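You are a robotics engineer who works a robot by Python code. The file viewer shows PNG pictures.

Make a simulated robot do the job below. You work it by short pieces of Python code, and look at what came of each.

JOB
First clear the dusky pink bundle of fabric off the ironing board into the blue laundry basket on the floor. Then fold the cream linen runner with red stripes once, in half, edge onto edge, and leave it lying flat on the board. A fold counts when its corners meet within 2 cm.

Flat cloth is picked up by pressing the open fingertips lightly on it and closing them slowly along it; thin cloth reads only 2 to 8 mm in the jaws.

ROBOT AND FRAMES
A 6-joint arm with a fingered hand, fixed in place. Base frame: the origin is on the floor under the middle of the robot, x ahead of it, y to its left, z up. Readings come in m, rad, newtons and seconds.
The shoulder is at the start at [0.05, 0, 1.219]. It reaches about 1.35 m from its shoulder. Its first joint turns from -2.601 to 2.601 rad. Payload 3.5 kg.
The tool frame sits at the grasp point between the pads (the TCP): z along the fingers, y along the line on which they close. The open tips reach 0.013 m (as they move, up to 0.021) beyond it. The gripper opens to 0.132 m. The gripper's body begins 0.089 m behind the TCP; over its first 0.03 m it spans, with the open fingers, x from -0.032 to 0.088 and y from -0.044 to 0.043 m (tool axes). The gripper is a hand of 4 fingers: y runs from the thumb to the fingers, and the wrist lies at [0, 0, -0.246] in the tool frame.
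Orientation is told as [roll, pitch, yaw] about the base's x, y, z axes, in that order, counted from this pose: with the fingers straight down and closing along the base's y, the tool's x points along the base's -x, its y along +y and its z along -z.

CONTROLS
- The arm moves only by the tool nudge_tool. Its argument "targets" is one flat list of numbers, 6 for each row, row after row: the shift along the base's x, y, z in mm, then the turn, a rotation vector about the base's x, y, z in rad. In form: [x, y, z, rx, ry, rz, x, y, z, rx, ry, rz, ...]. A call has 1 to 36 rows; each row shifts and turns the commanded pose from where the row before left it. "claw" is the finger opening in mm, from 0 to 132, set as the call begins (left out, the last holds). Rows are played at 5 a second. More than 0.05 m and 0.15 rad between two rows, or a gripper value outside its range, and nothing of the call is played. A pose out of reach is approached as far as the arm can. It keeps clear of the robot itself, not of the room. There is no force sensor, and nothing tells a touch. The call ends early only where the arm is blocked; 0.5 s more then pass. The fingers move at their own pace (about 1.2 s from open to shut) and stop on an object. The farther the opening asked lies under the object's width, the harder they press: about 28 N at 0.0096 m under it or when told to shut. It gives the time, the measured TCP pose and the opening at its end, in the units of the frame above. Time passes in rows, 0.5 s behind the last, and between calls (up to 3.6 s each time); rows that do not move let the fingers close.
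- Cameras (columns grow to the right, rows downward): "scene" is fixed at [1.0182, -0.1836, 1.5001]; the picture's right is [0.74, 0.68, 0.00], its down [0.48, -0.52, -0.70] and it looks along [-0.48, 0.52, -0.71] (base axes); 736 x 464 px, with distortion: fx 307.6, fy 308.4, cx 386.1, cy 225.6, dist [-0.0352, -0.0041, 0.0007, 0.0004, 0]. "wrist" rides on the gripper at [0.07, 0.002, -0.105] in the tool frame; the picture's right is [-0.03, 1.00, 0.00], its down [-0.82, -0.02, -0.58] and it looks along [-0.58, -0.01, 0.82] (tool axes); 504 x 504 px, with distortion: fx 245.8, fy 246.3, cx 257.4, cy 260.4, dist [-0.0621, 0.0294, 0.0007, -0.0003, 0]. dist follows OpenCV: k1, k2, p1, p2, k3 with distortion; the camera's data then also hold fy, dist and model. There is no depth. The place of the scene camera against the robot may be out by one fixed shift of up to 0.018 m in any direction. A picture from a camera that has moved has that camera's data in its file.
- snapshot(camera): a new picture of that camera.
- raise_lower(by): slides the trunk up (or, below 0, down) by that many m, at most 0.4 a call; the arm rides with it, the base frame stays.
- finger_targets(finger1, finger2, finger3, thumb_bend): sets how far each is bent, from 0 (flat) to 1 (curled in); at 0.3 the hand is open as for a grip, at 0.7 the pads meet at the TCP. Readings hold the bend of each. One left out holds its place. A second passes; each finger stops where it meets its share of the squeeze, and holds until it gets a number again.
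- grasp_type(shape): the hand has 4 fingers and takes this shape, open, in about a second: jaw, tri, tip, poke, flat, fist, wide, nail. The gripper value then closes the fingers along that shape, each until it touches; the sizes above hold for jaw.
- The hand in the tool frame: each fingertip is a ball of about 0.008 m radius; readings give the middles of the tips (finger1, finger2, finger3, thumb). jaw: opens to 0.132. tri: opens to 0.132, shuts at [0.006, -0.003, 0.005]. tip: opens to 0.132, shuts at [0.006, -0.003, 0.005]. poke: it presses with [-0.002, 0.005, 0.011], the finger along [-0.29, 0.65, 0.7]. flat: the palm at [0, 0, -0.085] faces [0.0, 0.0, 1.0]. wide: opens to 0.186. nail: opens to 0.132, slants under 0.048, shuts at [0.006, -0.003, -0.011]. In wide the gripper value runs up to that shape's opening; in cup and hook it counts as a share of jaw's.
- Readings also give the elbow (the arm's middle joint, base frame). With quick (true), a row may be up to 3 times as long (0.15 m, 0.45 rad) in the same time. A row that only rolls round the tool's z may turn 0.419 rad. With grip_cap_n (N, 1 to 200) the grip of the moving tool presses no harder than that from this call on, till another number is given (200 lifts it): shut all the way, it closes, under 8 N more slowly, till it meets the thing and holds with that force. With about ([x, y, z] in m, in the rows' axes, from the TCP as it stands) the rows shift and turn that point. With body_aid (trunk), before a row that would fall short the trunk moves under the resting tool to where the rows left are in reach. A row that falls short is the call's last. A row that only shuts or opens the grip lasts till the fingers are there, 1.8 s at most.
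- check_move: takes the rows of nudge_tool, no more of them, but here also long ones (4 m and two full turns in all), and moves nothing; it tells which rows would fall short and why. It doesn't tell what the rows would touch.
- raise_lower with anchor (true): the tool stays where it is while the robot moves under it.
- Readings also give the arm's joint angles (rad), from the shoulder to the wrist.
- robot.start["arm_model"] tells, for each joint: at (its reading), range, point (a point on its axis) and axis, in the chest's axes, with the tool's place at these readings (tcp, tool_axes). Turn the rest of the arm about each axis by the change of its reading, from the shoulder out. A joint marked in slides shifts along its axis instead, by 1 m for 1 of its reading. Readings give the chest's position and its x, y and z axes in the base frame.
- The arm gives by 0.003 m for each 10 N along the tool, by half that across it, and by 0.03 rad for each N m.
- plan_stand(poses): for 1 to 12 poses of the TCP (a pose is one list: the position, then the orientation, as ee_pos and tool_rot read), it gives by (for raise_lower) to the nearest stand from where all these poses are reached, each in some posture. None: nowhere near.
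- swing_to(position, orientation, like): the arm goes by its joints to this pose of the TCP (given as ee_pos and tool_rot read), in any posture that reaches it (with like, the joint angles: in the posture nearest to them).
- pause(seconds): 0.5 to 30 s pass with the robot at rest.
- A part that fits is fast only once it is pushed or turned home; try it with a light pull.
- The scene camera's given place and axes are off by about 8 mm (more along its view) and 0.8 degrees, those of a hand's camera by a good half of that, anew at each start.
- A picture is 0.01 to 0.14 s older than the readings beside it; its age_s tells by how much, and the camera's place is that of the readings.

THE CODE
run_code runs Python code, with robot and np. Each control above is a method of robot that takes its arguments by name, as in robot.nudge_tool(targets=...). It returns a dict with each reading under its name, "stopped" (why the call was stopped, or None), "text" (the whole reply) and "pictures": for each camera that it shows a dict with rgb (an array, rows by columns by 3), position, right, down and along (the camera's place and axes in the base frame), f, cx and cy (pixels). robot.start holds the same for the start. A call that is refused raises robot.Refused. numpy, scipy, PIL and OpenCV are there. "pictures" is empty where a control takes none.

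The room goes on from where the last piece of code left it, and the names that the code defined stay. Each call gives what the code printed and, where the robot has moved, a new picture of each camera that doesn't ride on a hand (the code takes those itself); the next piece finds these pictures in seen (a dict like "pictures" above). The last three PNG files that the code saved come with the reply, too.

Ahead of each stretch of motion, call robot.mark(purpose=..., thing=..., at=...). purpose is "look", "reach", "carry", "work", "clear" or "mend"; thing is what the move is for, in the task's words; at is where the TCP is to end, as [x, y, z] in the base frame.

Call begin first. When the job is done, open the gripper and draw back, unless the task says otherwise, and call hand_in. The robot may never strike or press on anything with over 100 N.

Request:
begin()

```text
The code runs in /workdir/runs/start0.
time: 0.0
ee_pos: [0.9524, 0.1574, 0.9728]
tool_rot: [0.0, 0.0, 0.0]
grip_width: 0.1318
shape: jaw
bend: [0.3, 0.3, 0.3, 0.3]
fingertips: [[0.018, 0.074, 0.0051], [-0.017, 0.0736, 0.0055], [-0.0181, -0.0742, 0.0045], [0.0173, -0.0742, 0.0053]]
joint angles: [-0.173, 0.0, 0.194, 0.243, 0.0, -1.571, -1.398]
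elbow: [0.8527, 0.1399, 1.2185]
trunk travel left (down, up): [-0.884, 0.086]
chest position: [-0.0007, 0.0006, 1.2205]
chest axes: [[1.0, 0.0, 0.0], [0.0, 1.0, 0.0], [0.0, 0.0, 1.0]]
at 0 s; pictures: scene
```

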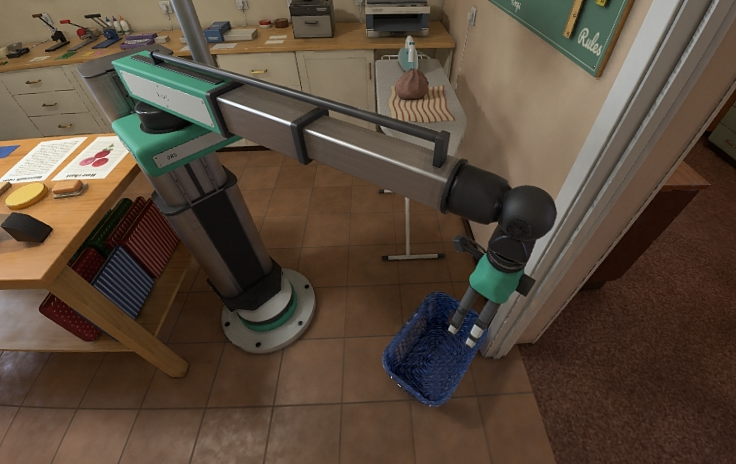

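```python
import pprint
from PIL import Image
s=robot.start
pprint.pprint({k:v for k,v in s.items() if k not in('pictures',)})
p=s['pictures']['scene']
print({k:v for k,v in p.items() if k!='rgb'})
im=Image.fromarray(p['rgb'])
im.crop((340,10,520,200)).resize((1080,1140),Image.LANCZOS).save('a.png')
im.resize((1472,928),Image.LANCZOS).save('b.png')
w=robot.snapshot(camera='wrist')
print(w['text'])
pw=w['pictures']['wrist']
print({k:v for k,v in pw.items() if k!='rgb'})
Image.fromarray(pw['rgb']).resize((1008,1008),Image.LANCZOS).save('c.png')
```

```text
{'arm_model': {'at': [-0.17261, 0.0, 0.19286, 0.24243, 0.0, -1.5708, -1.39818],
               'axis': [[0.0, 0.0, -1.0],
                        [0.0, 0.0, 0.0],
                        [0.9852, 0.1717, 0.0],
                        [0.9852, 0.1717, 0.0],
                        [0.9852, 0.1717, 0.0],
                        [0.1717, -0.9851, 0.0],
                        [0.0, 0.0, -1.0]],
               'point': [[0.05, 0.0, -0.11],
                         [0.05, 0.0, 0.0],
                         [0.5947, 0.095, 0.0],
                         [0.8532, 0.14, 0.0],
                         [0.8532, 0.14, 0.0],
                         [0.9517, 0.1572, 0.0],
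                         [0.9517, 0.1572, -0.065]],
               'range': [[-2.56563, 2.56563],
                         [0.0, 0.0],
                         [0.0, 0.31416],
                         [0.0, 0.31416],
                         [-2.86234, 2.86234],
                         [-2.00713, 2.00713],
                         [-3.00197, 3.00197]],
               'slides': [False, False, True, True, False, False, False],
               'tcp': [0.9517, 0.1572, -0.2464],
               'tool_axes': [[-1.0, 0.0, 0.0],
                             [0.0, 1.0, 0.0],
                             [0.0, 0.0, -1.0]]},
 'bend': [0.3, 0.3, 0.3, 0.3],
 'chest axes': [[1.0, 0.0, 0.0], [0.0, 1.0, 0.0], [0.0, 0.0, 1.0]],
 'chest position': [-0.0007, 0.0006, 1.2205],
 'ee_pos': [0.9524, 0.1574, 0.9728],
 'elbow': [0.8527, 0.1399, 1.2185],
 'fingertips': [[0.018, 0.074, 0.0051],
                [-0.017, 0.0736, 0.0055],
                [-0.0181, -0.0742, 0.0045],
                [0.0173, -0.0742, 0.0053]],
 'grip_width': 0.1318,
 'joint angles': [-0.173, 0.0, 0.194, 0.243, 0.0, -1.571, -1.398],
 'shape': 'jaw',
 'stopped': None,
 'text': 'time: 0.0\n'
         'ee_pos: [0.9524, 0.1574, 0.9728]\n'
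         'tool_rot: [0.0, 0.0, 0.0]\n'
         'grip_width: 0.1318\n'
         'shape: jaw\n'
         'bend: [0.3, 0.3, 0.3, 0.3]\n'
         'fingertips: [[0.018, 0.074, 0.0051], [-0.017, 0.0736, 0.0055], '
         '[-0.0181, -0.0742, 0.0045], [0.0173, -0.0742, 0.0053]]\n'
         'joint angles: [-0.173, 0.0, 0.194, 0.243, 0.0, -1.571, -1.398]\n'
         'elbow: [0.8527, 0.1399, 1.2185]\n'
         'trunk travel left (down, up): [-0.884, 0.086]\n'
         'chest position: [-0.0007, 0.0006, 1.2205]\n'
         'chest axes: [[1.0, 0.0, 0.0], [0.0, 1.0, 0.0], [0.0, 0.0, 1.0]]',
 'time': 0.0,
 'tool_rot': [0.0, 0.0, 0.0],
 'trunk travel left (down, up)': [-0.884, 0.086]}
{'position': array([ 1.0182, -0.1836,  1.5001]), 'right': array([0.7365, 0.6764, 0.    ]), 'down': array([ 0.481 , -0.5237, -0.7031]), 'along': array([-0.4756,  0.5179, -0.7111]), 'f': 307.6, 'cx': 386.1, 'cy': 225.6, 'fy': 308.4, 'dist': array([-0.0352, -0.0041,  0.0007,  0.0004,  0.    ]), 'model': 'radial', 'age_s': 0.031}
taken
{'position': array([0.8817, 0.1579, 1.0776]), 'right': array([ 2.540e-02,  9.997e-01, -1.000e-04]), 'down': array([ 0.8173, -0.0207,  0.5759]), 'along': array([ 0.5757, -0.0146, -0.8175]), 'f': 245.8, 'cx': 257.4, 'cy': 260.4, 'fy': 246.3, 'dist': array([-0.0621,  0.0294,  0.0007, -0.0003,  0.    ]), 'model': 'radial', 'age_s': 0.027}
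at 0 s; pictures: a.png, b.png, c.png
```

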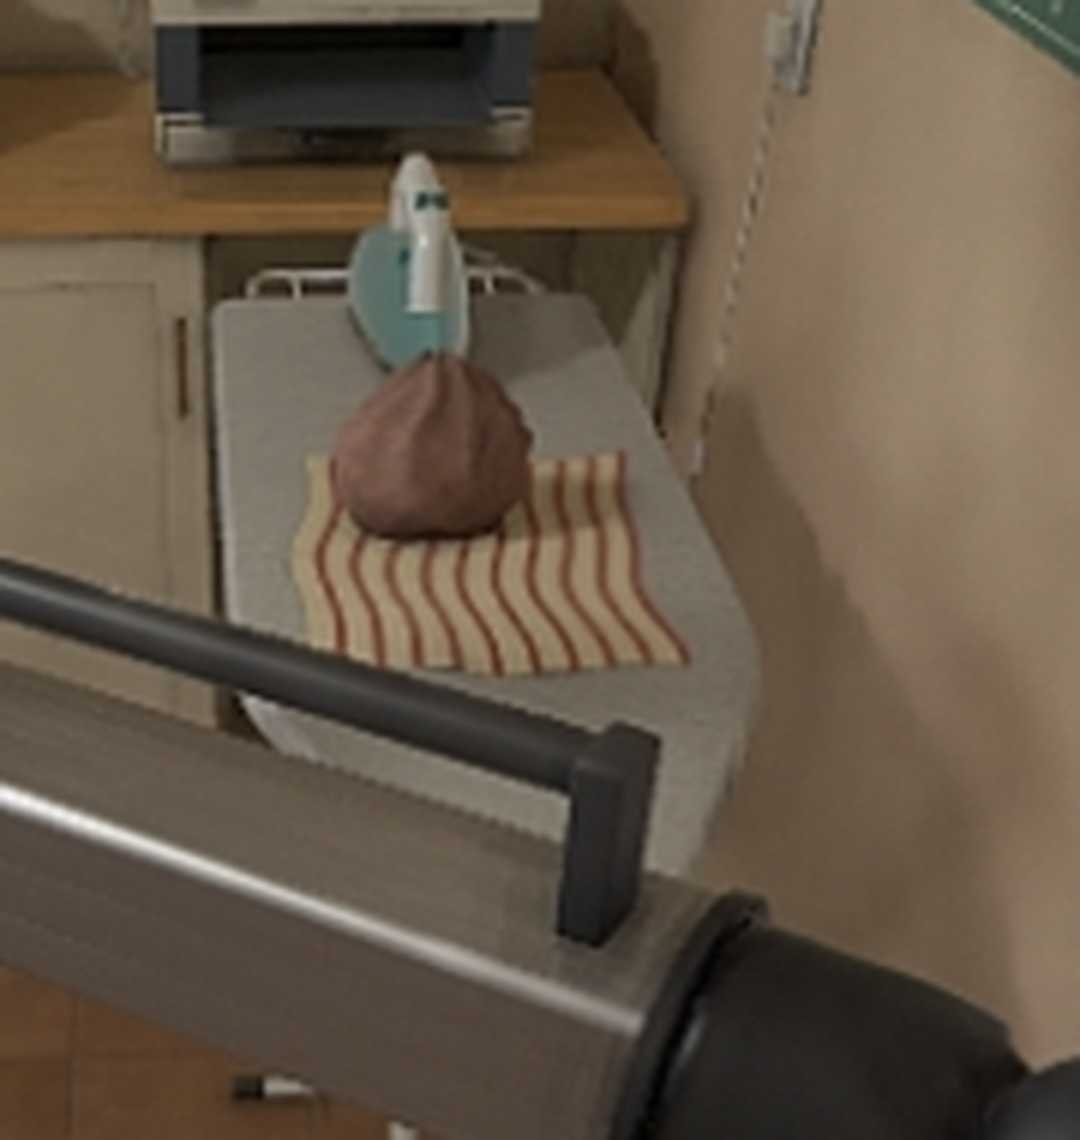

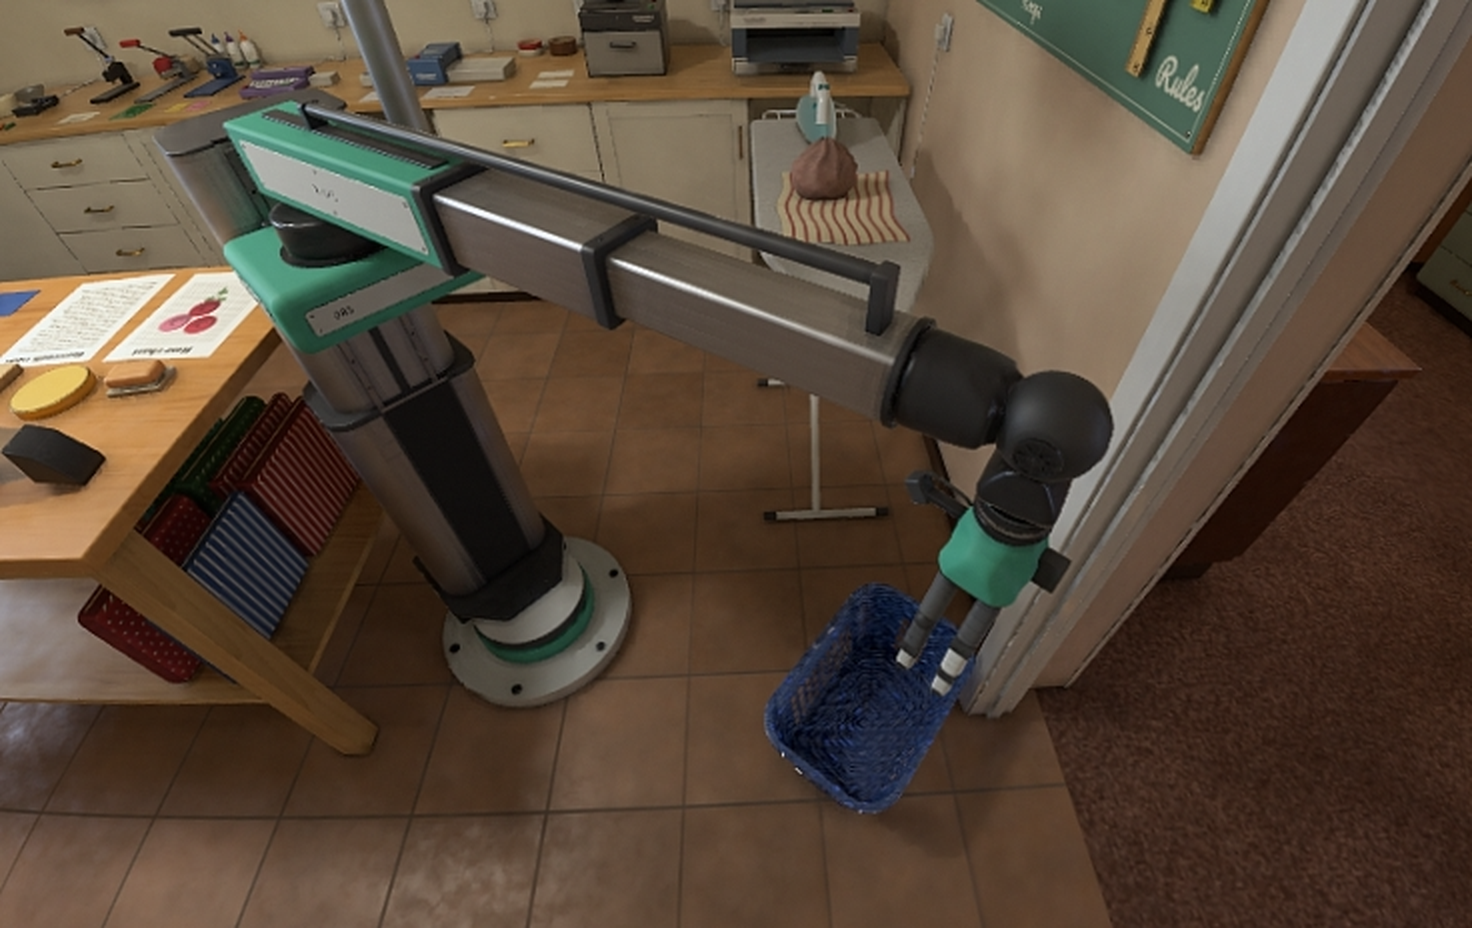

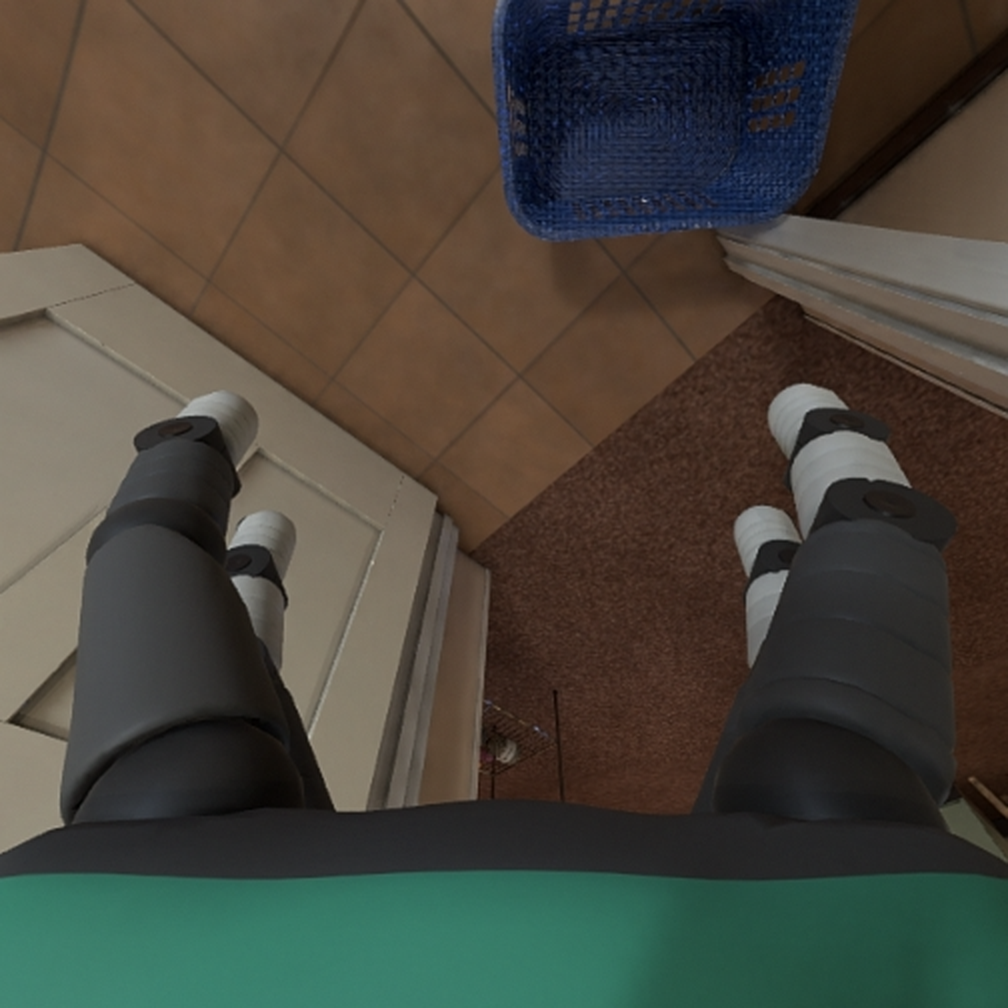

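```python
import cv2
from scipy.spatial.transform import Rotation as Rot
def K(p): return np.array([[p['f'],0,p['cx']],[0,p['fy'],p['cy']],[0,0,1.]])
def ray(p,u,v):
    x,y=cv2.undistortPointsIter(np.array([[[u,v]]],float),K(p),np.array(p['dist'],float),None,None,(3,50,1e-9))[0,0]
    d=x*np.array(p['right'])+y*np.array(p['down'])+np.array(p['along'])
    return d/np.linalg.norm(d)
def onz(p,u,v,z):
    d=ray(p,u,v); o=np.array(p['position']); return o+d*(z-o[2])/d[2]
def proj(p,P):
    P=np.atleast_2d(np.array(P,float))-p['position']
    C=np.stack([P@p['right'],P@p['down'],P@p['along']],1)
    return cv2.projectPoints(C,np.zeros(3),np.zeros(3),K(p),np.array(p['dist'],float))[0][:,0]
def tri(obs):
    A=np.zeros((3,3));b=np.zeros(3)
    for p,u,v in obs:
        d=ray(p,u,v);M=np.eye(3)-np.outer(d,d);A+=M;b+=M@p['position']
    X=np.linalg.solve(A,b)
    return X,[np.round(proj(p,X)[0]-[u,v],1) for p,u,v in obs]
np.set_printoptions(precision=4,suppress=True)
S0=p;W0=pw
print('wall base')
for uv in [(468,221),(463,205),(485,357),(505,357),(515,345),(535,343)]: print(uv,onz(S0,*uv,0))
print('wall base wrist')
for uv in [(1008,50),(815,215),(720,240),(728,268),(780,297),(805,315),(440,497),(80,245),(490,570)]: print(uv,onz(W0,uv[0]/2,uv[1]/2,0))
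print('feet')
for uv in [(382,258),(444,256),(379,191)]: print(uv,onz(S0,*uv,0.015))
print('basket')
for z in (0.2,0.25,0.3,0.35):
  print(z,[onz(S0,*uv,z)[:2] for uv in [(435,292),(383,360),(437,406),(488,335)]],[onz(W0,uv[0]/2,uv[1]/2,z)[:2] for uv in [(525,230),(800,205)]])
print('board')
for z in (0.75,0.8,0.85,0.9):
  print(z,'board',[onz(S0,*uv,z)[:2] for uv in [(376,60),(437,59),(377,113),(466,118)]])
  print('   runner',[onz(S0,*uv,z)[:2] for uv in [(391,86),(444,85),(455,120),(393,119)]],'bundle',onz(S0,412,86,z+0.05))
im.crop((360,270,560,420)).resize((1200,900),Image.LANCZOS).save('a.png')
```

```text
wall base
(468, 221) [0.4052 1.3287 0.    ]
(463, 205) [0.2878 1.4486 0.    ]
(485, 357) [0.9742 0.5746 0.    ]
(505, 357) [1.047 0.64  0.   ]
(515, 345) [1.0557 0.7283 0.    ]
(535, 343) [1.1268 0.8057 0.    ]
wall base wrist
(1008, 50) [0.7335 0.9572 0.    ]
(815, 215) [0.9425 0.7295 0.    ]
(720, 240) [0.9826 0.5554 0.    ]
(728, 268) [1.0327 0.5816 0.    ]
(780, 297) [1.0885 0.7021 0.    ]
(805, 315) [1.1247 0.7656 0.    ]
(440, 497) [ 1.5602 -0.0536  0.    ]
(80, 245) [ 0.9554 -0.6998  0.    ]
(490, 570) [1.812  0.0627 0.    ]
feet
(382, 258) [0.1955 0.675  0.015 ]
(444, 256) [0.4676 0.9461 0.015 ]
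(379, 191) [-0.2659  1.1345  0.015 ]
basket
0.2 [array([0.6346, 0.5889]), array([0.671 , 0.1753]), array([0.9406, 0.1865]), array([0.9401, 0.5682])] [array([0.945 , 0.1723]), array([0.9176, 0.5959])]
0.25 [array([0.6494, 0.5592]), array([0.6843, 0.1615]), array([0.9436, 0.1722]), array([0.9431, 0.5393])] [array([0.9414, 0.1715]), array([0.9156, 0.571 ])]
0.3 [array([0.6641, 0.5295]), array([0.6977, 0.1477]), array([0.9466, 0.158 ]), array([0.9461, 0.5104])] [array([0.9378, 0.1707]), array([0.9135, 0.546 ])]
0.35 [array([0.6789, 0.4998]), array([0.711 , 0.1339]), array([0.9495, 0.1438]), array([0.9491, 0.4815])] [array([0.9341, 0.1699]), array([0.9115, 0.521 ])]
board
0.75 board [array([-0.7182,  1.5947]), array([-0.3969,  1.9265]), array([-0.0983,  0.9592]), array([0.2873, 1.2375])]
   runner [array([-0.2959,  1.2927]), array([-0.0607,  1.535 ]), array([0.2573, 1.1781]), array([0.0121, 0.9653])] bundle [-0.1176  1.2782  0.8   ]
0.8 board [array([-0.6024,  1.4762]), array([-0.3026,  1.7858]), array([-0.0239,  0.883 ]), array([0.336 , 1.1428])]
   runner [array([-0.2083,  1.1943]), array([0.0112, 1.4204]), array([0.3081, 1.0873]), array([0.0792, 0.8887])] bundle [-0.0364  1.1738  0.85  ]
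0.85 board [array([-0.4867,  1.3577]), array([-0.2083,  1.6452]), array([0.0506, 0.8068]), array([0.3847, 1.0481])]
   runner [array([-0.1207,  1.0959]), array([0.0831, 1.3059]), array([0.3588, 0.9965]), array([0.1463, 0.8121])] bundle [0.0447 1.0694 0.9   ]
0.9 board [array([-0.371 ,  1.2391]), array([-0.114 ,  1.5045]), array([0.125 , 0.7306]), array([0.4334, 0.9533])]
   runner [array([-0.0331,  0.9975]), array([0.155 , 1.1913]), array([0.4095, 0.9058]), array([0.2133, 0.7356])] bundle [0.1258 0.965  0.95  ]
at 0 s; pictures: a.png
```

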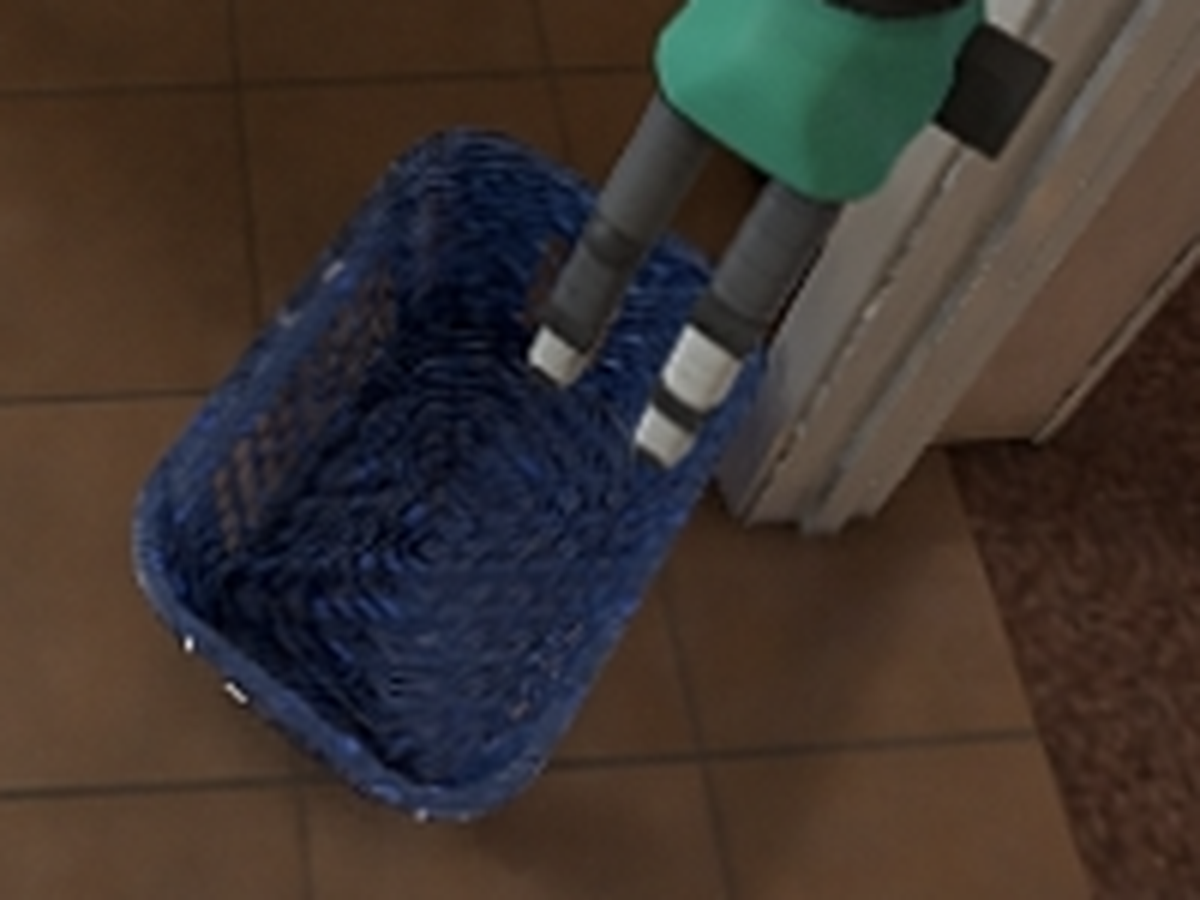

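```python
for t in ([0,0,80,0,0,0],[0,0,-300,0,0,0],[0,0,-600,0,0,0],[0,0,150,0,0,0],[-600,550,80,0,0,1.2],[-850,850,50,0,0,1.5]):
    try:
        r=robot.check_move(targets=t); print(t,r['text'])
    except Exception as e: print(t,'ERR',e)
print(robot.plan_stand(poses=[[0.8,0.36,0.3,0,0,0]])['text'])
print(robot.plan_stand(poses=[[0.1,1.0,0.95,0,0,1.57]])['text'])
```

```text
[0, 0, 80, 0, 0, 0] would fall short: row 1 (row 1: the arm can't take that pose from this posture; short by 0.081 m and 0.0 rad; no clear posture reaches the last pose from here; with body_aid the robot looks for a place from which the rows are in reach)
fingertips at the last pose, as now bent (base frame): [[0.934, 0.231, 1.048], [0.97, 0.231, 1.048], [0.97, 0.083, 1.048], [0.934, 0.083, 1.048]]
[0, 0, -300, 0, 0, 0] would fall short: row 1 (row 1: the arm can't take that pose from this posture; short by 0.299 m and 0.0 rad; the last pose is in reach with the trunk moved by -0.3 m; with body_aid the robot looks for a place from which the rows are in reach)
fingertips at the last pose, as now bent (base frame): [[0.934, 0.231, 0.668], [0.97, 0.231, 0.668], [0.97, 0.083, 0.668], [0.934, 0.083, 0.668]]
[0, 0, -600, 0, 0, 0] would fall short: row 1 (row 1: the arm can't take that pose from this posture; short by 0.599 m and 0.0 rad; the last pose is in reach with the trunk moved by -0.6 m; with body_aid the robot looks for a place from which the rows are in reach)
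fingertips at the last pose, as now bent (base frame): [[0.934, 0.231, 0.368], [0.97, 0.231, 0.368], [0.97, 0.083, 0.368], [0.934, 0.083, 0.368]]
[0, 0, 150, 0, 0, 0] would fall short: row 1 (row 1: the arm can't take that pose from this posture; short by 0.151 m and 0.0 rad; no clear posture reaches the last pose from here; with body_aid the robot looks for a place from which the rows are in reach)
fingertips at the last pose, as now bent (base frame): [[0.934, 0.231, 1.118], [0.97, 0.231, 1.118], [0.97, 0.083, 1.118], [0.934, 0.083, 1.118]]
[-600, 550, 80, 0, 0, 1.2] would fall short: row 1 (row 1: the arm can't take that pose from this posture; short by 0.805 m and 1.187 rad; no clear posture reaches the last pose from here; with body_aid the robot looks for a place from which the rows are in reach)
fingertips at the last pose, as now bent (base frame): [[0.276, 0.717, 1.048], [0.289, 0.751, 1.048], [0.427, 0.697, 1.048], [0.414, 0.664, 1.048]]
[-850, 850, 50, 0, 0, 1.5] would fall short: row 1 (row 1: the arm can't take that pose from this posture; short by 1.167 m and 1.466 rad; the last pose is in reach with the trunk moved by 0.05 m; with body_aid the robot looks for a place from which the rows are in reach)
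fingertips at the last pose, as now bent (base frame): [[0.027, 0.994, 1.018], [0.029, 1.03, 1.018], [0.177, 1.02, 1.018], [0.174, 0.984, 1.018]]
by: None
by: None
at 0 s; pictures: scene
```

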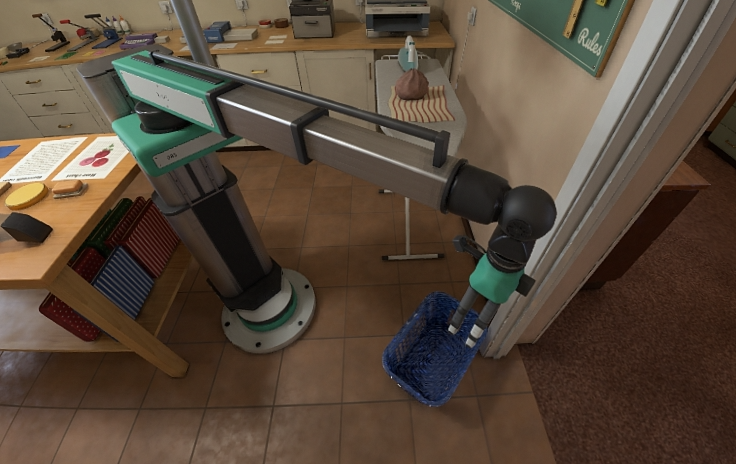

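```python
for t in ([0,0,5,0,0,0],[0,0,10,0,0,0],[0,0,20,0,0,0],[0,0,-10,0,0,0],[0,0,-20,0,0,0],[0,0,-40,0,0,0],[0,0,-60,0,0,0],[-30,40,0,0,0,0.1],[-500,450,0,0,0,1.2],[-850,850,0,0,0,1.5]):
    try:
        r=robot.check_move(targets=t); print(t,r['text'].split('\n')[0])
    except Exception as e: print(t,'ERR',e)
for ps in ([0.8,0.36,0.5,0,0,0],[0.8,0.36,0.9728,0,0,0],[0.1,1.0,0.9728,0,0,1.57],[0.1,1.0,0.9,0,0,1.57],[0.1,1.0,1.02,0,0,1.57],[0.1,1.0,1.05,0,0,1.57]):
    print(ps,robot.plan_stand(poses=[ps])['text'])
print([m for m in dir(robot) if not m.startswith('_')])
```

```text
[0, 0, 5, 0, 0, 0] would fall short: row 1 (row 1: the arm can't take that pose from this posture; short by 0.005 m and 0.0 rad; no clear posture reaches the last pose from here; with body_aid the robot looks for a place from which the rows are in reach)
[0, 0, 10, 0, 0, 0] would fall short: row 1 (row 1: the arm can't take that pose from this posture; short by 0.01 m and 0.0 rad; no clear posture reaches the last pose from here; with body_aid the robot looks for a place from which the rows are in reach)
[0, 0, 20, 0, 0, 0] would fall short: row 1 (row 1: the arm can't take that pose from this posture; short by 0.02 m and 0.0 rad; no clear posture reaches the last pose from here; with body_aid the robot looks for a place from which the rows are in reach)
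[0, 0, -10, 0, 0, 0] would fall short: row 1 (row 1: the arm can't take that pose from this posture; short by 0.01 m and 0.0 rad; no clear posture reaches the last pose from here; with body_aid the robot looks for a place from which the rows are in reach)
[0, 0, -20, 0, 0, 0] would fall short: row 1 (row 1: the arm can't take that pose from this posture; short by 0.02 m and 0.0 rad; no clear posture reaches the last pose from here; with body_aid the robot looks for a place from which the rows are in reach)
[0, 0, -40, 0, 0, 0] would fall short: row 1 (row 1: the arm can't take that pose from this posture; short by 0.039 m and 0.0 rad; no clear posture reaches the last pose from here; with body_aid the robot looks for a place from which the rows are in reach)
[0, 0, -60, 0, 0, 0] would fall short: row 1 (row 1: the arm can't take that pose from this posture; short by 0.06 m and 0.0 rad; no clear posture reaches the last pose from here; with body_aid the robot looks for a place from which the rows are in reach)
[-30, 40, 0, 0, 0, 0.1] every row is in reach
[-500, 450, 0, 0, 0, 1.2] every row is in reach
[-850, 850, 0, 0, 0, 1.5] would fall short: row 1 (row 1: the arm can't take that pose from this posture; short by 0.456 m and 0.576 rad; another posture of the arm reaches the last pose; with body_aid the robot looks for a place from which the rows are in reach)
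[0.8, 0.36, 0.5, 0, 0, 0] by: None
[0.8, 0.36, 0.9728, 0, 0, 0] by: 0.0
[0.1, 1.0, 0.9728, 0, 0, 1.57] by: 0.0
[0.1, 1.0, 0.9, 0, 0, 1.57] by: None
[0.1, 1.0, 1.02, 0, 0, 1.57] by: None
[0.1, 1.0, 1.05, 0, 0, 1.57] by: None
['Refused', 'start']
at 0 s; pictures: scene
```

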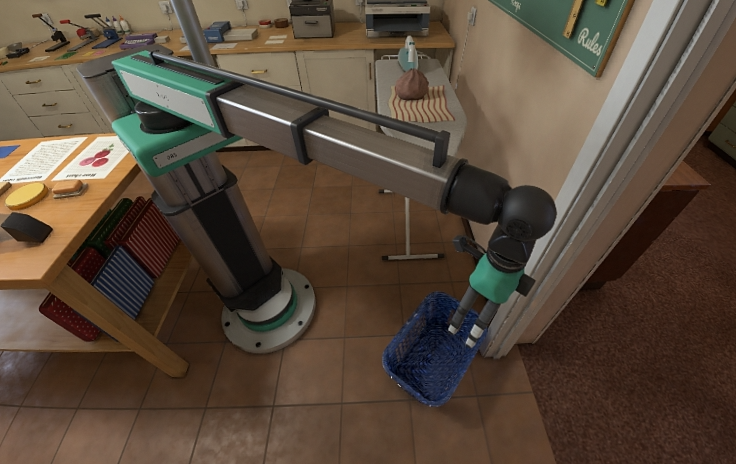

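```python
SH=np.array([0.05,0.0])
def Rtool(rpy): return Rot.from_euler('xyz',rpy).as_matrix()@np.diag([-1.,1,-1])
def rows_from(poses,start):
    # poses: list of (pos, R)
    out=[];p0,R0=start
    for p1,R1 in poses:
        out+=list((np.array(p1)-p0)*1000)+list(Rot.from_matrix(R1@R0.T).as_rotvec())
        p0,R0=np.array(p1),R1
    return [float(x) for x in out]
def pol(r,a,z): return np.array([SH[0]+r*np.cos(a),r*np.sin(a),z])
st=(np.array(s['ee_pos']),Rtool([0,0,0]))
N=30
ps=[(pol(0.916+(1.0-0.916)*t,0.173+(1.52-0.173)*t,0.9728),Rtool([0,0,1.5*t])) for t in np.linspace(0,1,N+1)[1:]]
print(robot.check_move(targets=rows_from(ps,st))['text'])
ps=[(st[0]+np.array([-0.85,0.85,0])*t,Rtool([0,0,1.5*t])) for t in np.linspace(0,1,N+1)[1:]]
print(robot.check_move(targets=rows_from(ps,st))['text'])
```

```text
would fall short: row 16 (row 16: the arm can't take that pose from this posture; short by 0.011 m and 0.017 rad; another posture of the arm reaches the last pose; with body_aid the robot looks for a place from which the rows are in reach)
fingertips at the last pose, as now bent (base frame): [[0.025, 0.986, 0.968], [0.028, 1.022, 0.968], [0.175, 1.011, 0.968], [0.173, 0.975, 0.968]]
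would fall short: row 16 (row 16: the arm can't take that pose from this posture; short by 0.01 m and 0.017 rad; another posture of the arm reaches the last pose; with body_aid the robot looks for a place from which the rows are in reach)
fingertips at the last pose, as now bent (base frame): [[0.028, 0.994, 0.968], [0.03, 1.03, 0.968], [0.178, 1.019, 0.968], [0.175, 0.983, 0.968]]
at 0 s; pictures: scene
```

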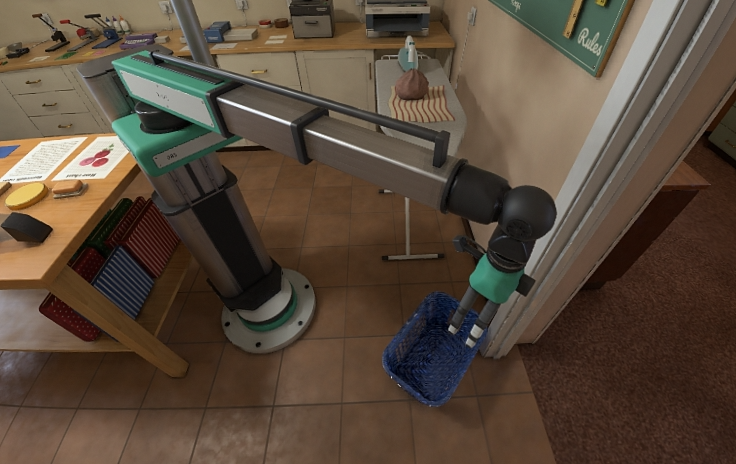

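```python
def chk(ps,st,full=False):
    t=robot.check_move(targets=rows_from(ps,st))['text']
    return t if full else t.split('\n')[0]
for r1,a1,y1,N in [(0.916,1.52,0,30),(0.916,1.52,1.347,30),(0.916,1.52,1.347,20),(0.916,1.52,1.347,10),(0.916,0.173,1.5,30),(0.7,1.52,1.5,30),(0.916,-1.0,0,30),(0.916,0.85,0.7,30),(0.916,1.0,0.8,30),(0.916,1.2,1.0,30)]:
    ps=[(pol(0.916+(r1-0.916)*t,0.173+(a1-0.173)*t,0.9728),Rtool([0,0,y1*t])) for t in np.linspace(0,1,N+1)[1:]]
    print(r1,a1,y1,N,chk(ps,st))
```

```text
0.916 1.52 0 30 would fall short: row 16 (row 16: the arm can't take that pose from this posture; short by 0.01 m and 0.0 rad; another posture of the arm reaches the last pose; with body_aid the robot looks for a place from which the rows are in reach)
0.916 1.52 1.347 30 would fall short: row 16 (row 16: the arm can't take that pose from this posture; short by 0.01 m and 0.017 rad; another posture of the arm reaches the last pose; with body_aid the robot looks for a place from which the rows are in reach)
0.916 1.52 1.347 20 every row is in reach
0.916 1.52 1.347 10 would fall short: row 6, 9 (row 6: the arm can't take that pose from this posture; short by 0.092 m and 0.105 rad; another posture of the arm reaches the last pose; with body_aid the robot looks for a place from which the rows are in reach)
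0.916 0.173 1.5 30 every row is in reach
0.7 1.52 1.5 30 every row is in reach
0.916 -1.0 0 30 every row is in reach
0.916 0.85 0.7 30 every row is in reach
0.916 1.0 0.8 30 every row is in reach
0.916 1.2 1.0 30 every row is in reach
at 0 s; pictures: scene
```

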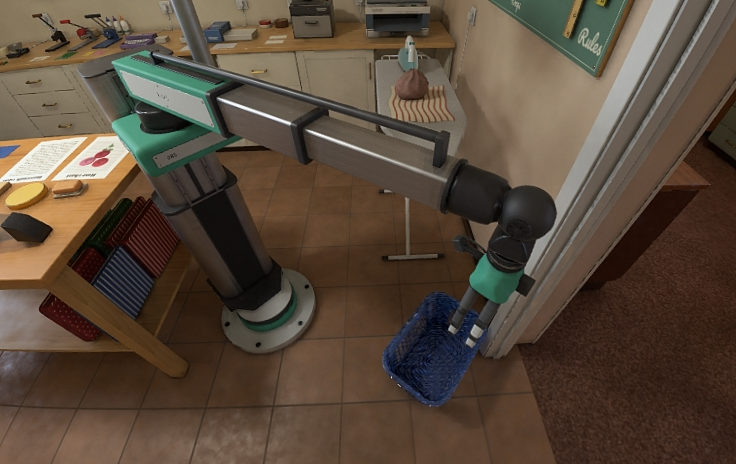

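```python
print('leg foot',onz(S0,181,377,0),onz(S0,188,366,0))
for z in (0.6,0.7,0.75,0.8,0.9):
    print(z,'table',onz(S0,47,280,z),onz(S0,139,162,z),onz(S0,115,134,z),onz(S0,0,280,z))
print('base',proj(S0,[[0,0,0],[0.05,0,1.22],[0.05,0,1.11],[0.9524,0.1574,0.9728],[0.9524,0.1574,1.219]]))
for z in (1.25,1.28,1.3): print('boom rear',onz(S0,112,62,z),onz(S0,150,51,z))
for z in (1.1,1.13,1.15): print('carriage',onz(S0,112,123,z),onz(S0,152,163,z))
for z in (1.2,1.25,1.3): print('rear thing',onz(S0,78,68,z),onz(S0,170,48,z))
im.crop((40,0,340,260)).resize((1200,1040),Image.LANCZOS).save('a.png')
for N in (22,24,26):
    ps=[(pol(0.916+(0.78-0.916)*t,0.173+(1.30-0.173)*t,0.9728),Rtool([0,0,2.0*t])) for t in np.linspace(0,1,N+1)[1:]]
    print(N,chk(ps,st))
```

```text
leg foot [-0.021  -0.4794  0.    ] [-0.0471 -0.4335  0.    ]
0.6 table [-0.3165 -0.5811  0.6   ] [-0.8855 -0.0719  0.6   ] [-1.3508 -0.0739  0.6   ] [-0.4647 -0.7252  0.6   ]
0.7 table [-0.1682 -0.5369  0.7   ] [-0.674  -0.0843  0.7   ] [-1.0876 -0.0861  0.7   ] [-0.3    -0.6651  0.7   ]
0.75 table [-0.0941 -0.5149  0.75  ] [-0.5683 -0.0905  0.75  ] [-0.9561 -0.0922  0.75  ] [-0.2176 -0.635   0.75  ]
0.8 table [-0.0199 -0.4928  0.8   ] [-0.4625 -0.0967  0.8   ] [-0.8245 -0.0983  0.8   ] [-0.1352 -0.6049  0.8   ]
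0.9 table [ 0.1284 -0.4486  0.9   ] [-0.251  -0.1091  0.9   ] [-0.5613 -0.1105  0.9   ] [ 0.0295 -0.5447  0.9   ]
base [[270.1419 312.7764]
 [154.3258  81.7211]
 [174.0158 121.859 ]
 [481.7328 310.0919]
 [522.6037 216.1875]]
boom rear [-0.1099 -0.0451  1.25  ] [-0.1223  0.0582  1.25  ]
boom rear [ 0.0254 -0.0617  1.28  ] [0.0145 0.0292 1.28  ]
boom rear [ 0.1156 -0.0728  1.3   ] [0.1057 0.0098 1.3   ]
carriage [-0.1182 -0.1221  1.1   ] [ 0.2017 -0.1136  1.1   ]
carriage [-0.033  -0.1267  1.13  ] [ 0.2629 -0.1189  1.13  ]
carriage [ 0.0238 -0.1298  1.15  ] [ 0.3038 -0.1224  1.15  ]
rear thing [-0.3762 -0.1088  1.2   ] [-0.3243  0.1653  1.2   ]
rear thing [-0.1439 -0.1213  1.25  ] [-0.1007  0.1072  1.25  ]
rear thing [ 0.0884 -0.1337  1.3   ] [0.123 0.049 1.3  ]
22 would fall short: row 16 (row 16: the arm can't take that pose from this posture; short by 0.011 m and 0.017 rad; another posture of the arm reaches the last pose; with body_aid the robot looks for a place from which the rows are in reach)
24 would fall short: row 16 (row 16: the arm can't take that pose from this posture; short by 0.01 m and 0.017 rad; another posture of the arm reaches the last pose; with body_aid the robot looks for a place from which the rows are in reach)
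26 every row is in reach
at 0 s; pictures: scene, a.png
```

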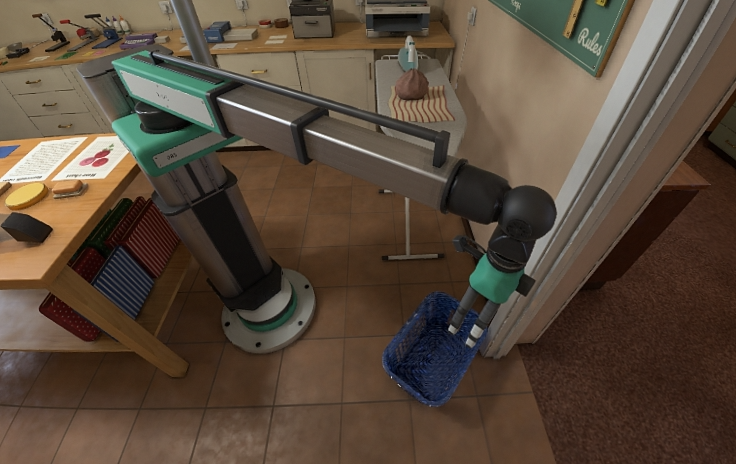

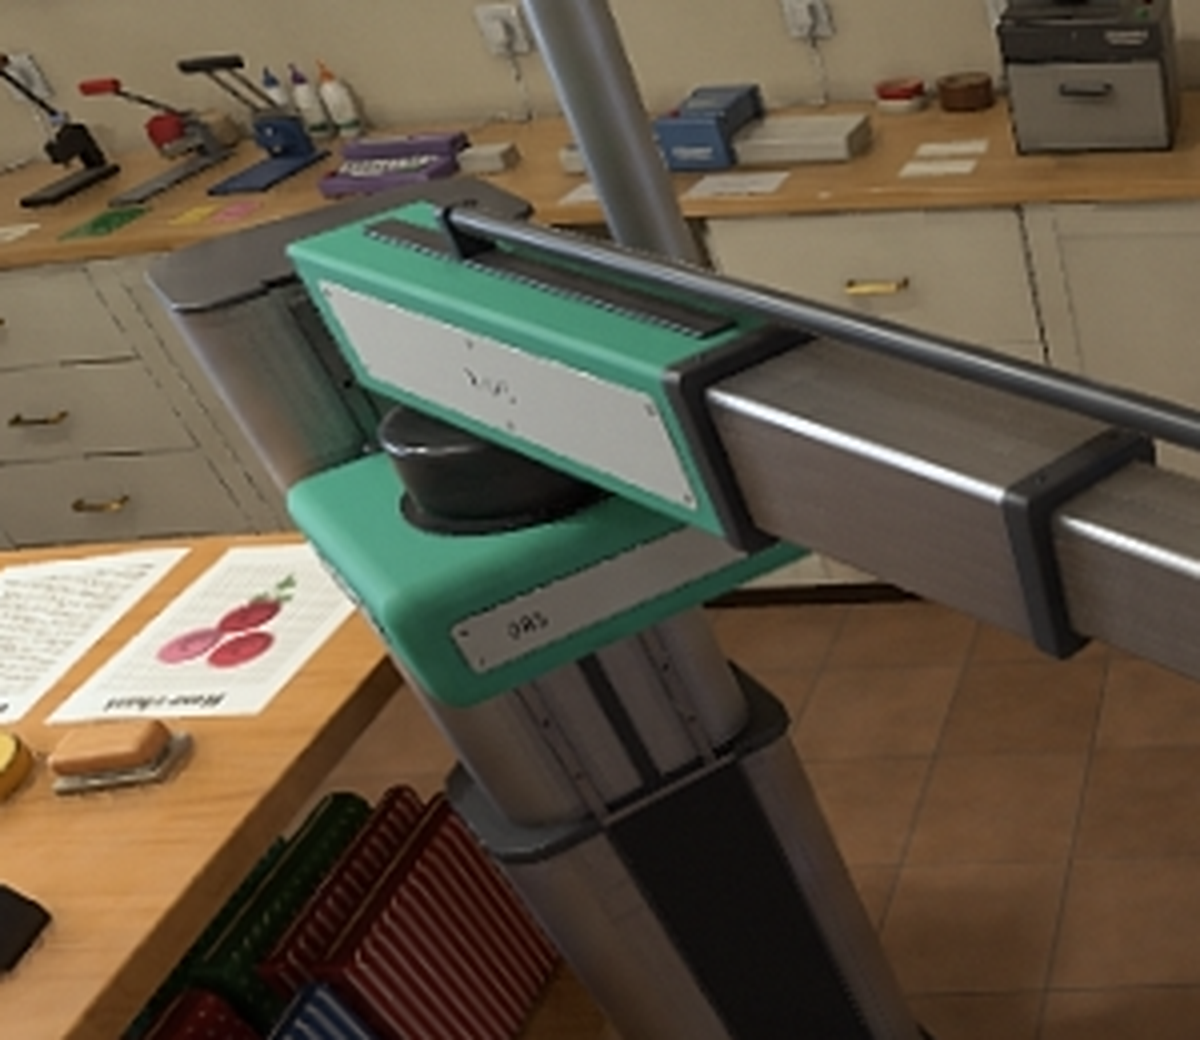

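```python
def cur(r): return (np.array(r['ee_pos']),Rtool(r['tool_rot']))
def show(r): print({k:r[k] for k in ('time','ee_pos','tool_rot','grip_width','joint angles','trunk travel left (down, up)','chest position','stopped')})
def snap(name='w.png',scale=2):
    p=robot.snapshot(camera='wrist')['pictures']['wrist']
    Image.fromarray(p['rgb']).resize((504*scale,504*scale),Image.LANCZOS).save(name); return p
robot.mark(purpose='reach',thing='dusky pink bundle of fabric',at=[0.26,0.75,1.055])
r=robot.raise_lower(by=0.083);show(r)
z=r['ee_pos'][2]
st=(np.array(r['ee_pos']),Rtool([0,0,0]))
for N in (26,25,27,28,29,30):
    ps=[(pol(0.916+(0.78-0.916)*t,0.173+(1.30-0.173)*t,z),Rtool([0,0,2.0*t])) for t in np.linspace(0,1,N+1)[1:]]
    c=chk(ps,st);print(N,c)
    if c.startswith('every'): break
assert c.startswith('every')
r=robot.nudge_tool(targets=rows_from(ps,st));show(r)
W1=snap()
S1=robot.snapshot(camera='scene')['pictures']['scene']
Image.fromarray(S1['rgb']).crop((340,10,520,200)).resize((1080,1140),Image.LANCZOS).save('a.png')
```

```text
{'time': 1.5, 'ee_pos': [0.9514, 0.1572, 1.0573], 'tool_rot': [0.0, 0.0, 0.0], 'grip_width': 0.1318, 'joint angles': [-0.173, 0.0, 0.194, 0.243, 0.0, -1.571, -1.398], 'trunk travel left (down, up)': [-0.967, 0.003], 'chest position': [0.001, 0.0005, 1.3027], 'stopped': None}
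26 every row is in reach
{'time': 7.2, 'ee_pos': [0.2604, 0.7504, 1.0553], 'tool_rot': [-0.003, -0.003, 2.0], 'grip_width': 0.1318, 'joint angles': [-1.299, 0.0, 0.131, 0.169, -0.002, -1.567, -2.272], 'trunk travel left (down, up)': [-0.967, 0.003], 'chest position': [-0.0005, 0.0, 1.3016], 'stopped': None}
at 7 s; pictures: scene, w.png, a.png
```

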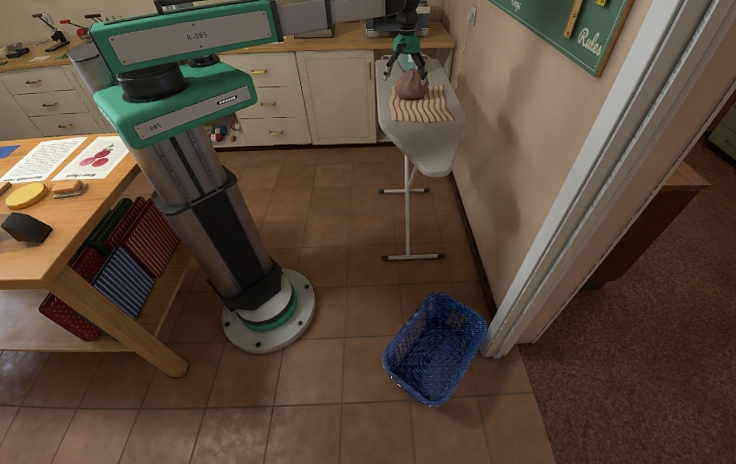

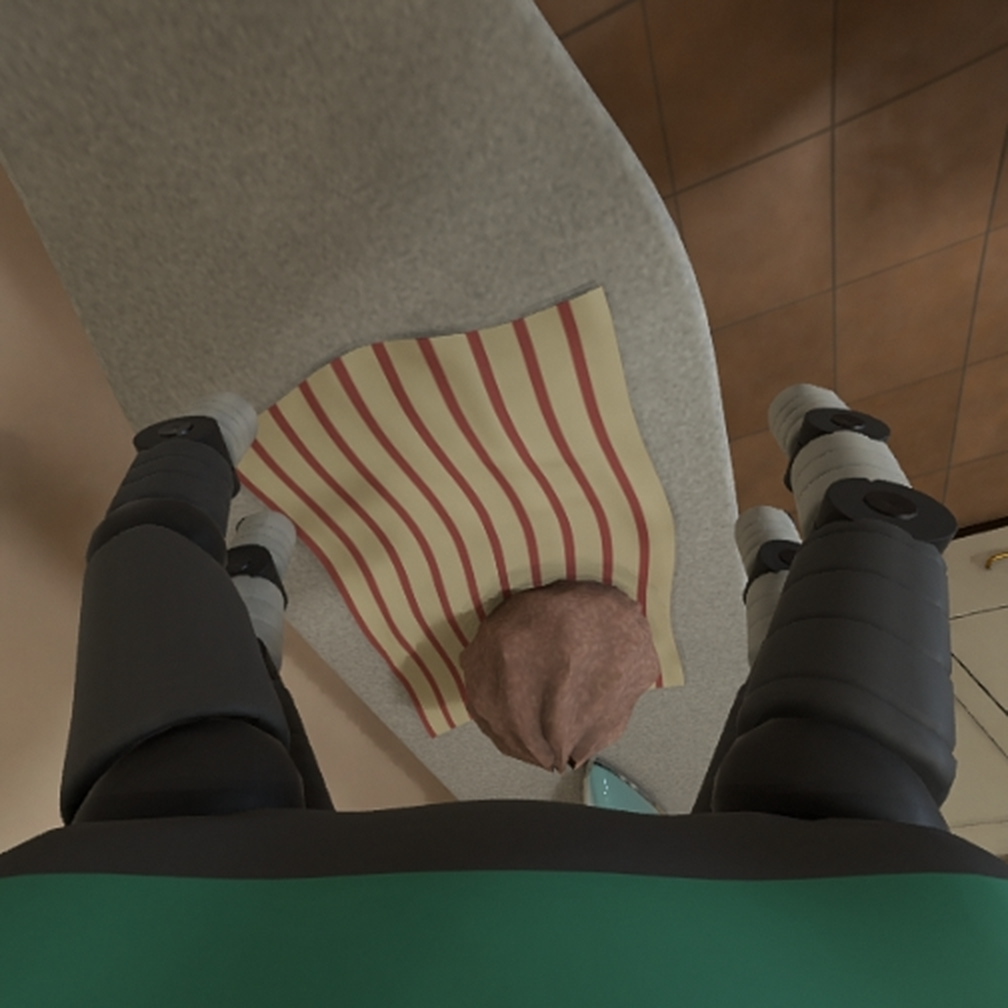

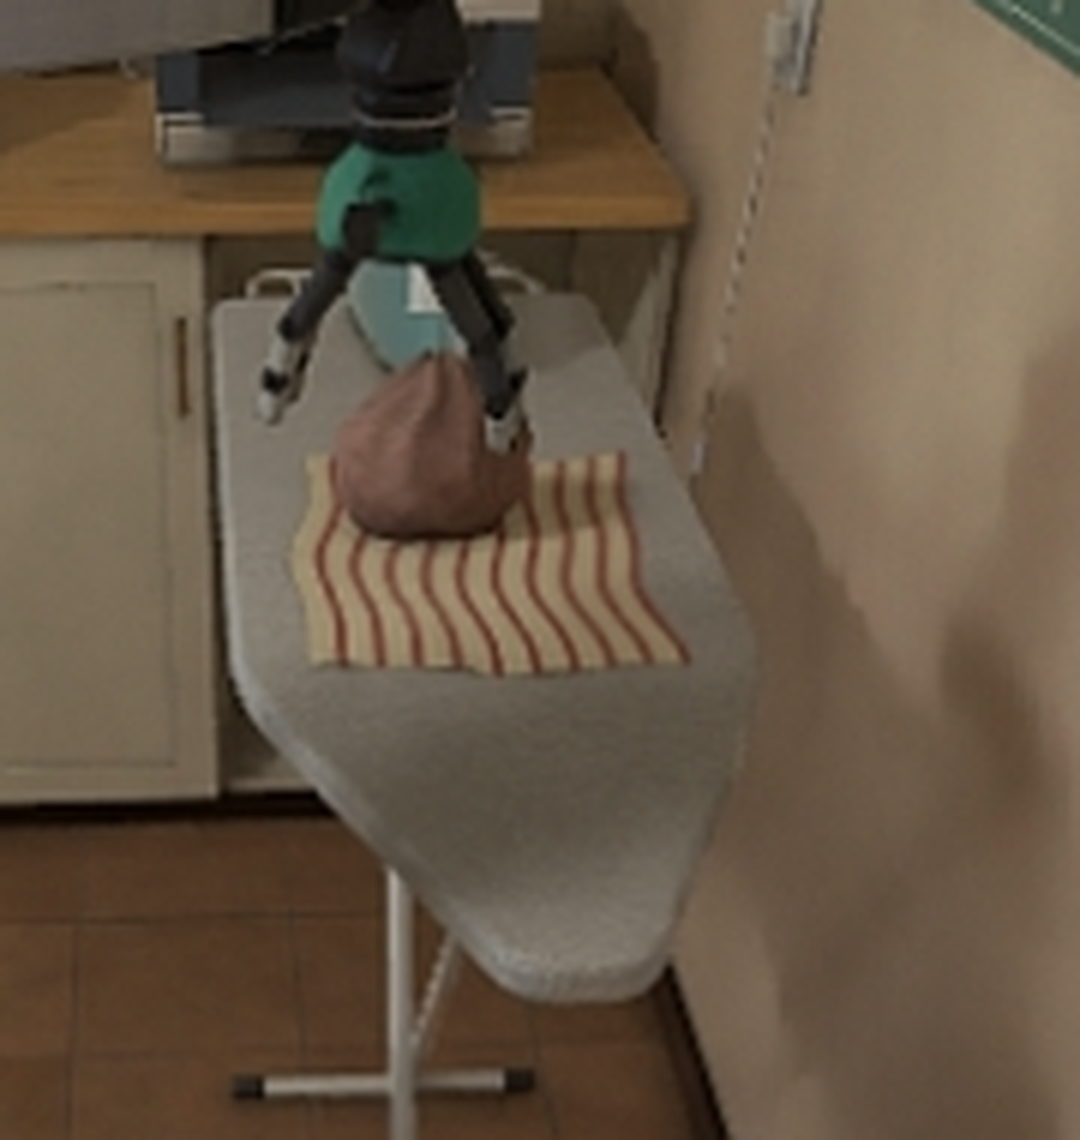

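```python
def sc(x,y,x0=340,y0=10,k=6): return (x0+(x+.5)/k-.5,y0+(y+.5)/k-.5)
def wc(x,y,k=2): return ((x+.5)/k-.5,(y+.5)/k-.5)
for n,a,b in [('NL',(312,665),(603,288)),('FL',(307,457),(683,685)),('FR',(627,452),(432,738)),('tip',(437,355),(563,768)),('s1',(342,665),(563,304)),('s5',(500,676),(378,343))]:
    print(n,tri([(S1,*sc(*a)),(W1,*wc(*b))]))
# fingertips check in scene
P,R=cur(r)
ft=np.array([P+R@np.array(f) for f in r['fingertips']])
print(ft, (proj(S1,ft)+.5-[340,10])*6-.5, (proj(W1,ft)+.5)*2-.5)
for z in (0.86,0.88,0.9):
  print(z,[onz(W1,*wc(*b),z)[:2] for b in [(603,288),(683,685),(432,738)]])
  print('  ',[onz(S1,*sc(*b),z)[:2] for b in [(312,665),(307,457),(627,452),(691,662)]])
Image.fromarray(W1['rgb']).crop((190,260,370,420)).resize((1080,960),Image.LANCZOS).save('a.png')
```

```text
NL (array([0.232 , 0.7079, 0.9098]), [array([0.4, 0.1]), array([ 1.6, -0.4])])
FL (array([0.0627, 0.8993, 0.9515]), [array([1.6, 0.4]), array([5.7, 0. ])])
FR (array([0.1977, 1.1093, 0.9219]), [array([-2. ,  2.5]), array([-4.4,  7.2])])
tip (array([0.1982, 0.859 , 1.0627]), [array([-1.5,  1.3]), array([-6.2,  7.4])])
s1 (array([0.2464, 0.7221, 0.9096]), [array([0.3, 0. ]), array([ 1.2, -0.3])])
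s5 (array([0.3288, 0.7813, 0.9059]), [array([-1.3,  0.5]), array([-4.9,  2.6])])
[[0.2006 0.7033 1.0499]
 [0.1864 0.7353 1.0496]
 [0.3203 0.7978 1.0511]
 [0.3351 0.7656 1.0502]] [[275.6812 446.3918]
 [292.924  427.52  ]
 [515.6465 451.8367]
 [502.96   473.9663]] [[813.3393 431.27  ]
 [772.3766 543.7881]
 [258.3375 558.9584]
 [214.2466 447.231 ]]
0.86 [array([0.2225, 0.7135]), array([-0.0257,  0.9979]), array([0.1741, 1.1869])]
   [array([0.1641, 0.7824]), array([-0.1065,  1.0779]), array([0.0971, 1.2842]), array([0.3677, 0.9783])]
0.88 [array([0.2268, 0.7117]), array([-0.0048,  0.977 ]), array([0.1817, 1.1533])]
   [array([0.1908, 0.7522]), array([-0.0713,  1.0385]), array([0.1259, 1.2384]), array([0.388, 0.942])]
0.9 [array([0.2311, 0.7098]), array([0.0162, 0.9561]), array([0.1892, 1.1198])]
   [array([0.2175, 0.722 ]), array([-0.0362,  0.999 ]), array([0.1547, 1.1925]), array([0.4083, 0.9057])]
at 7 s; pictures: a.png
```

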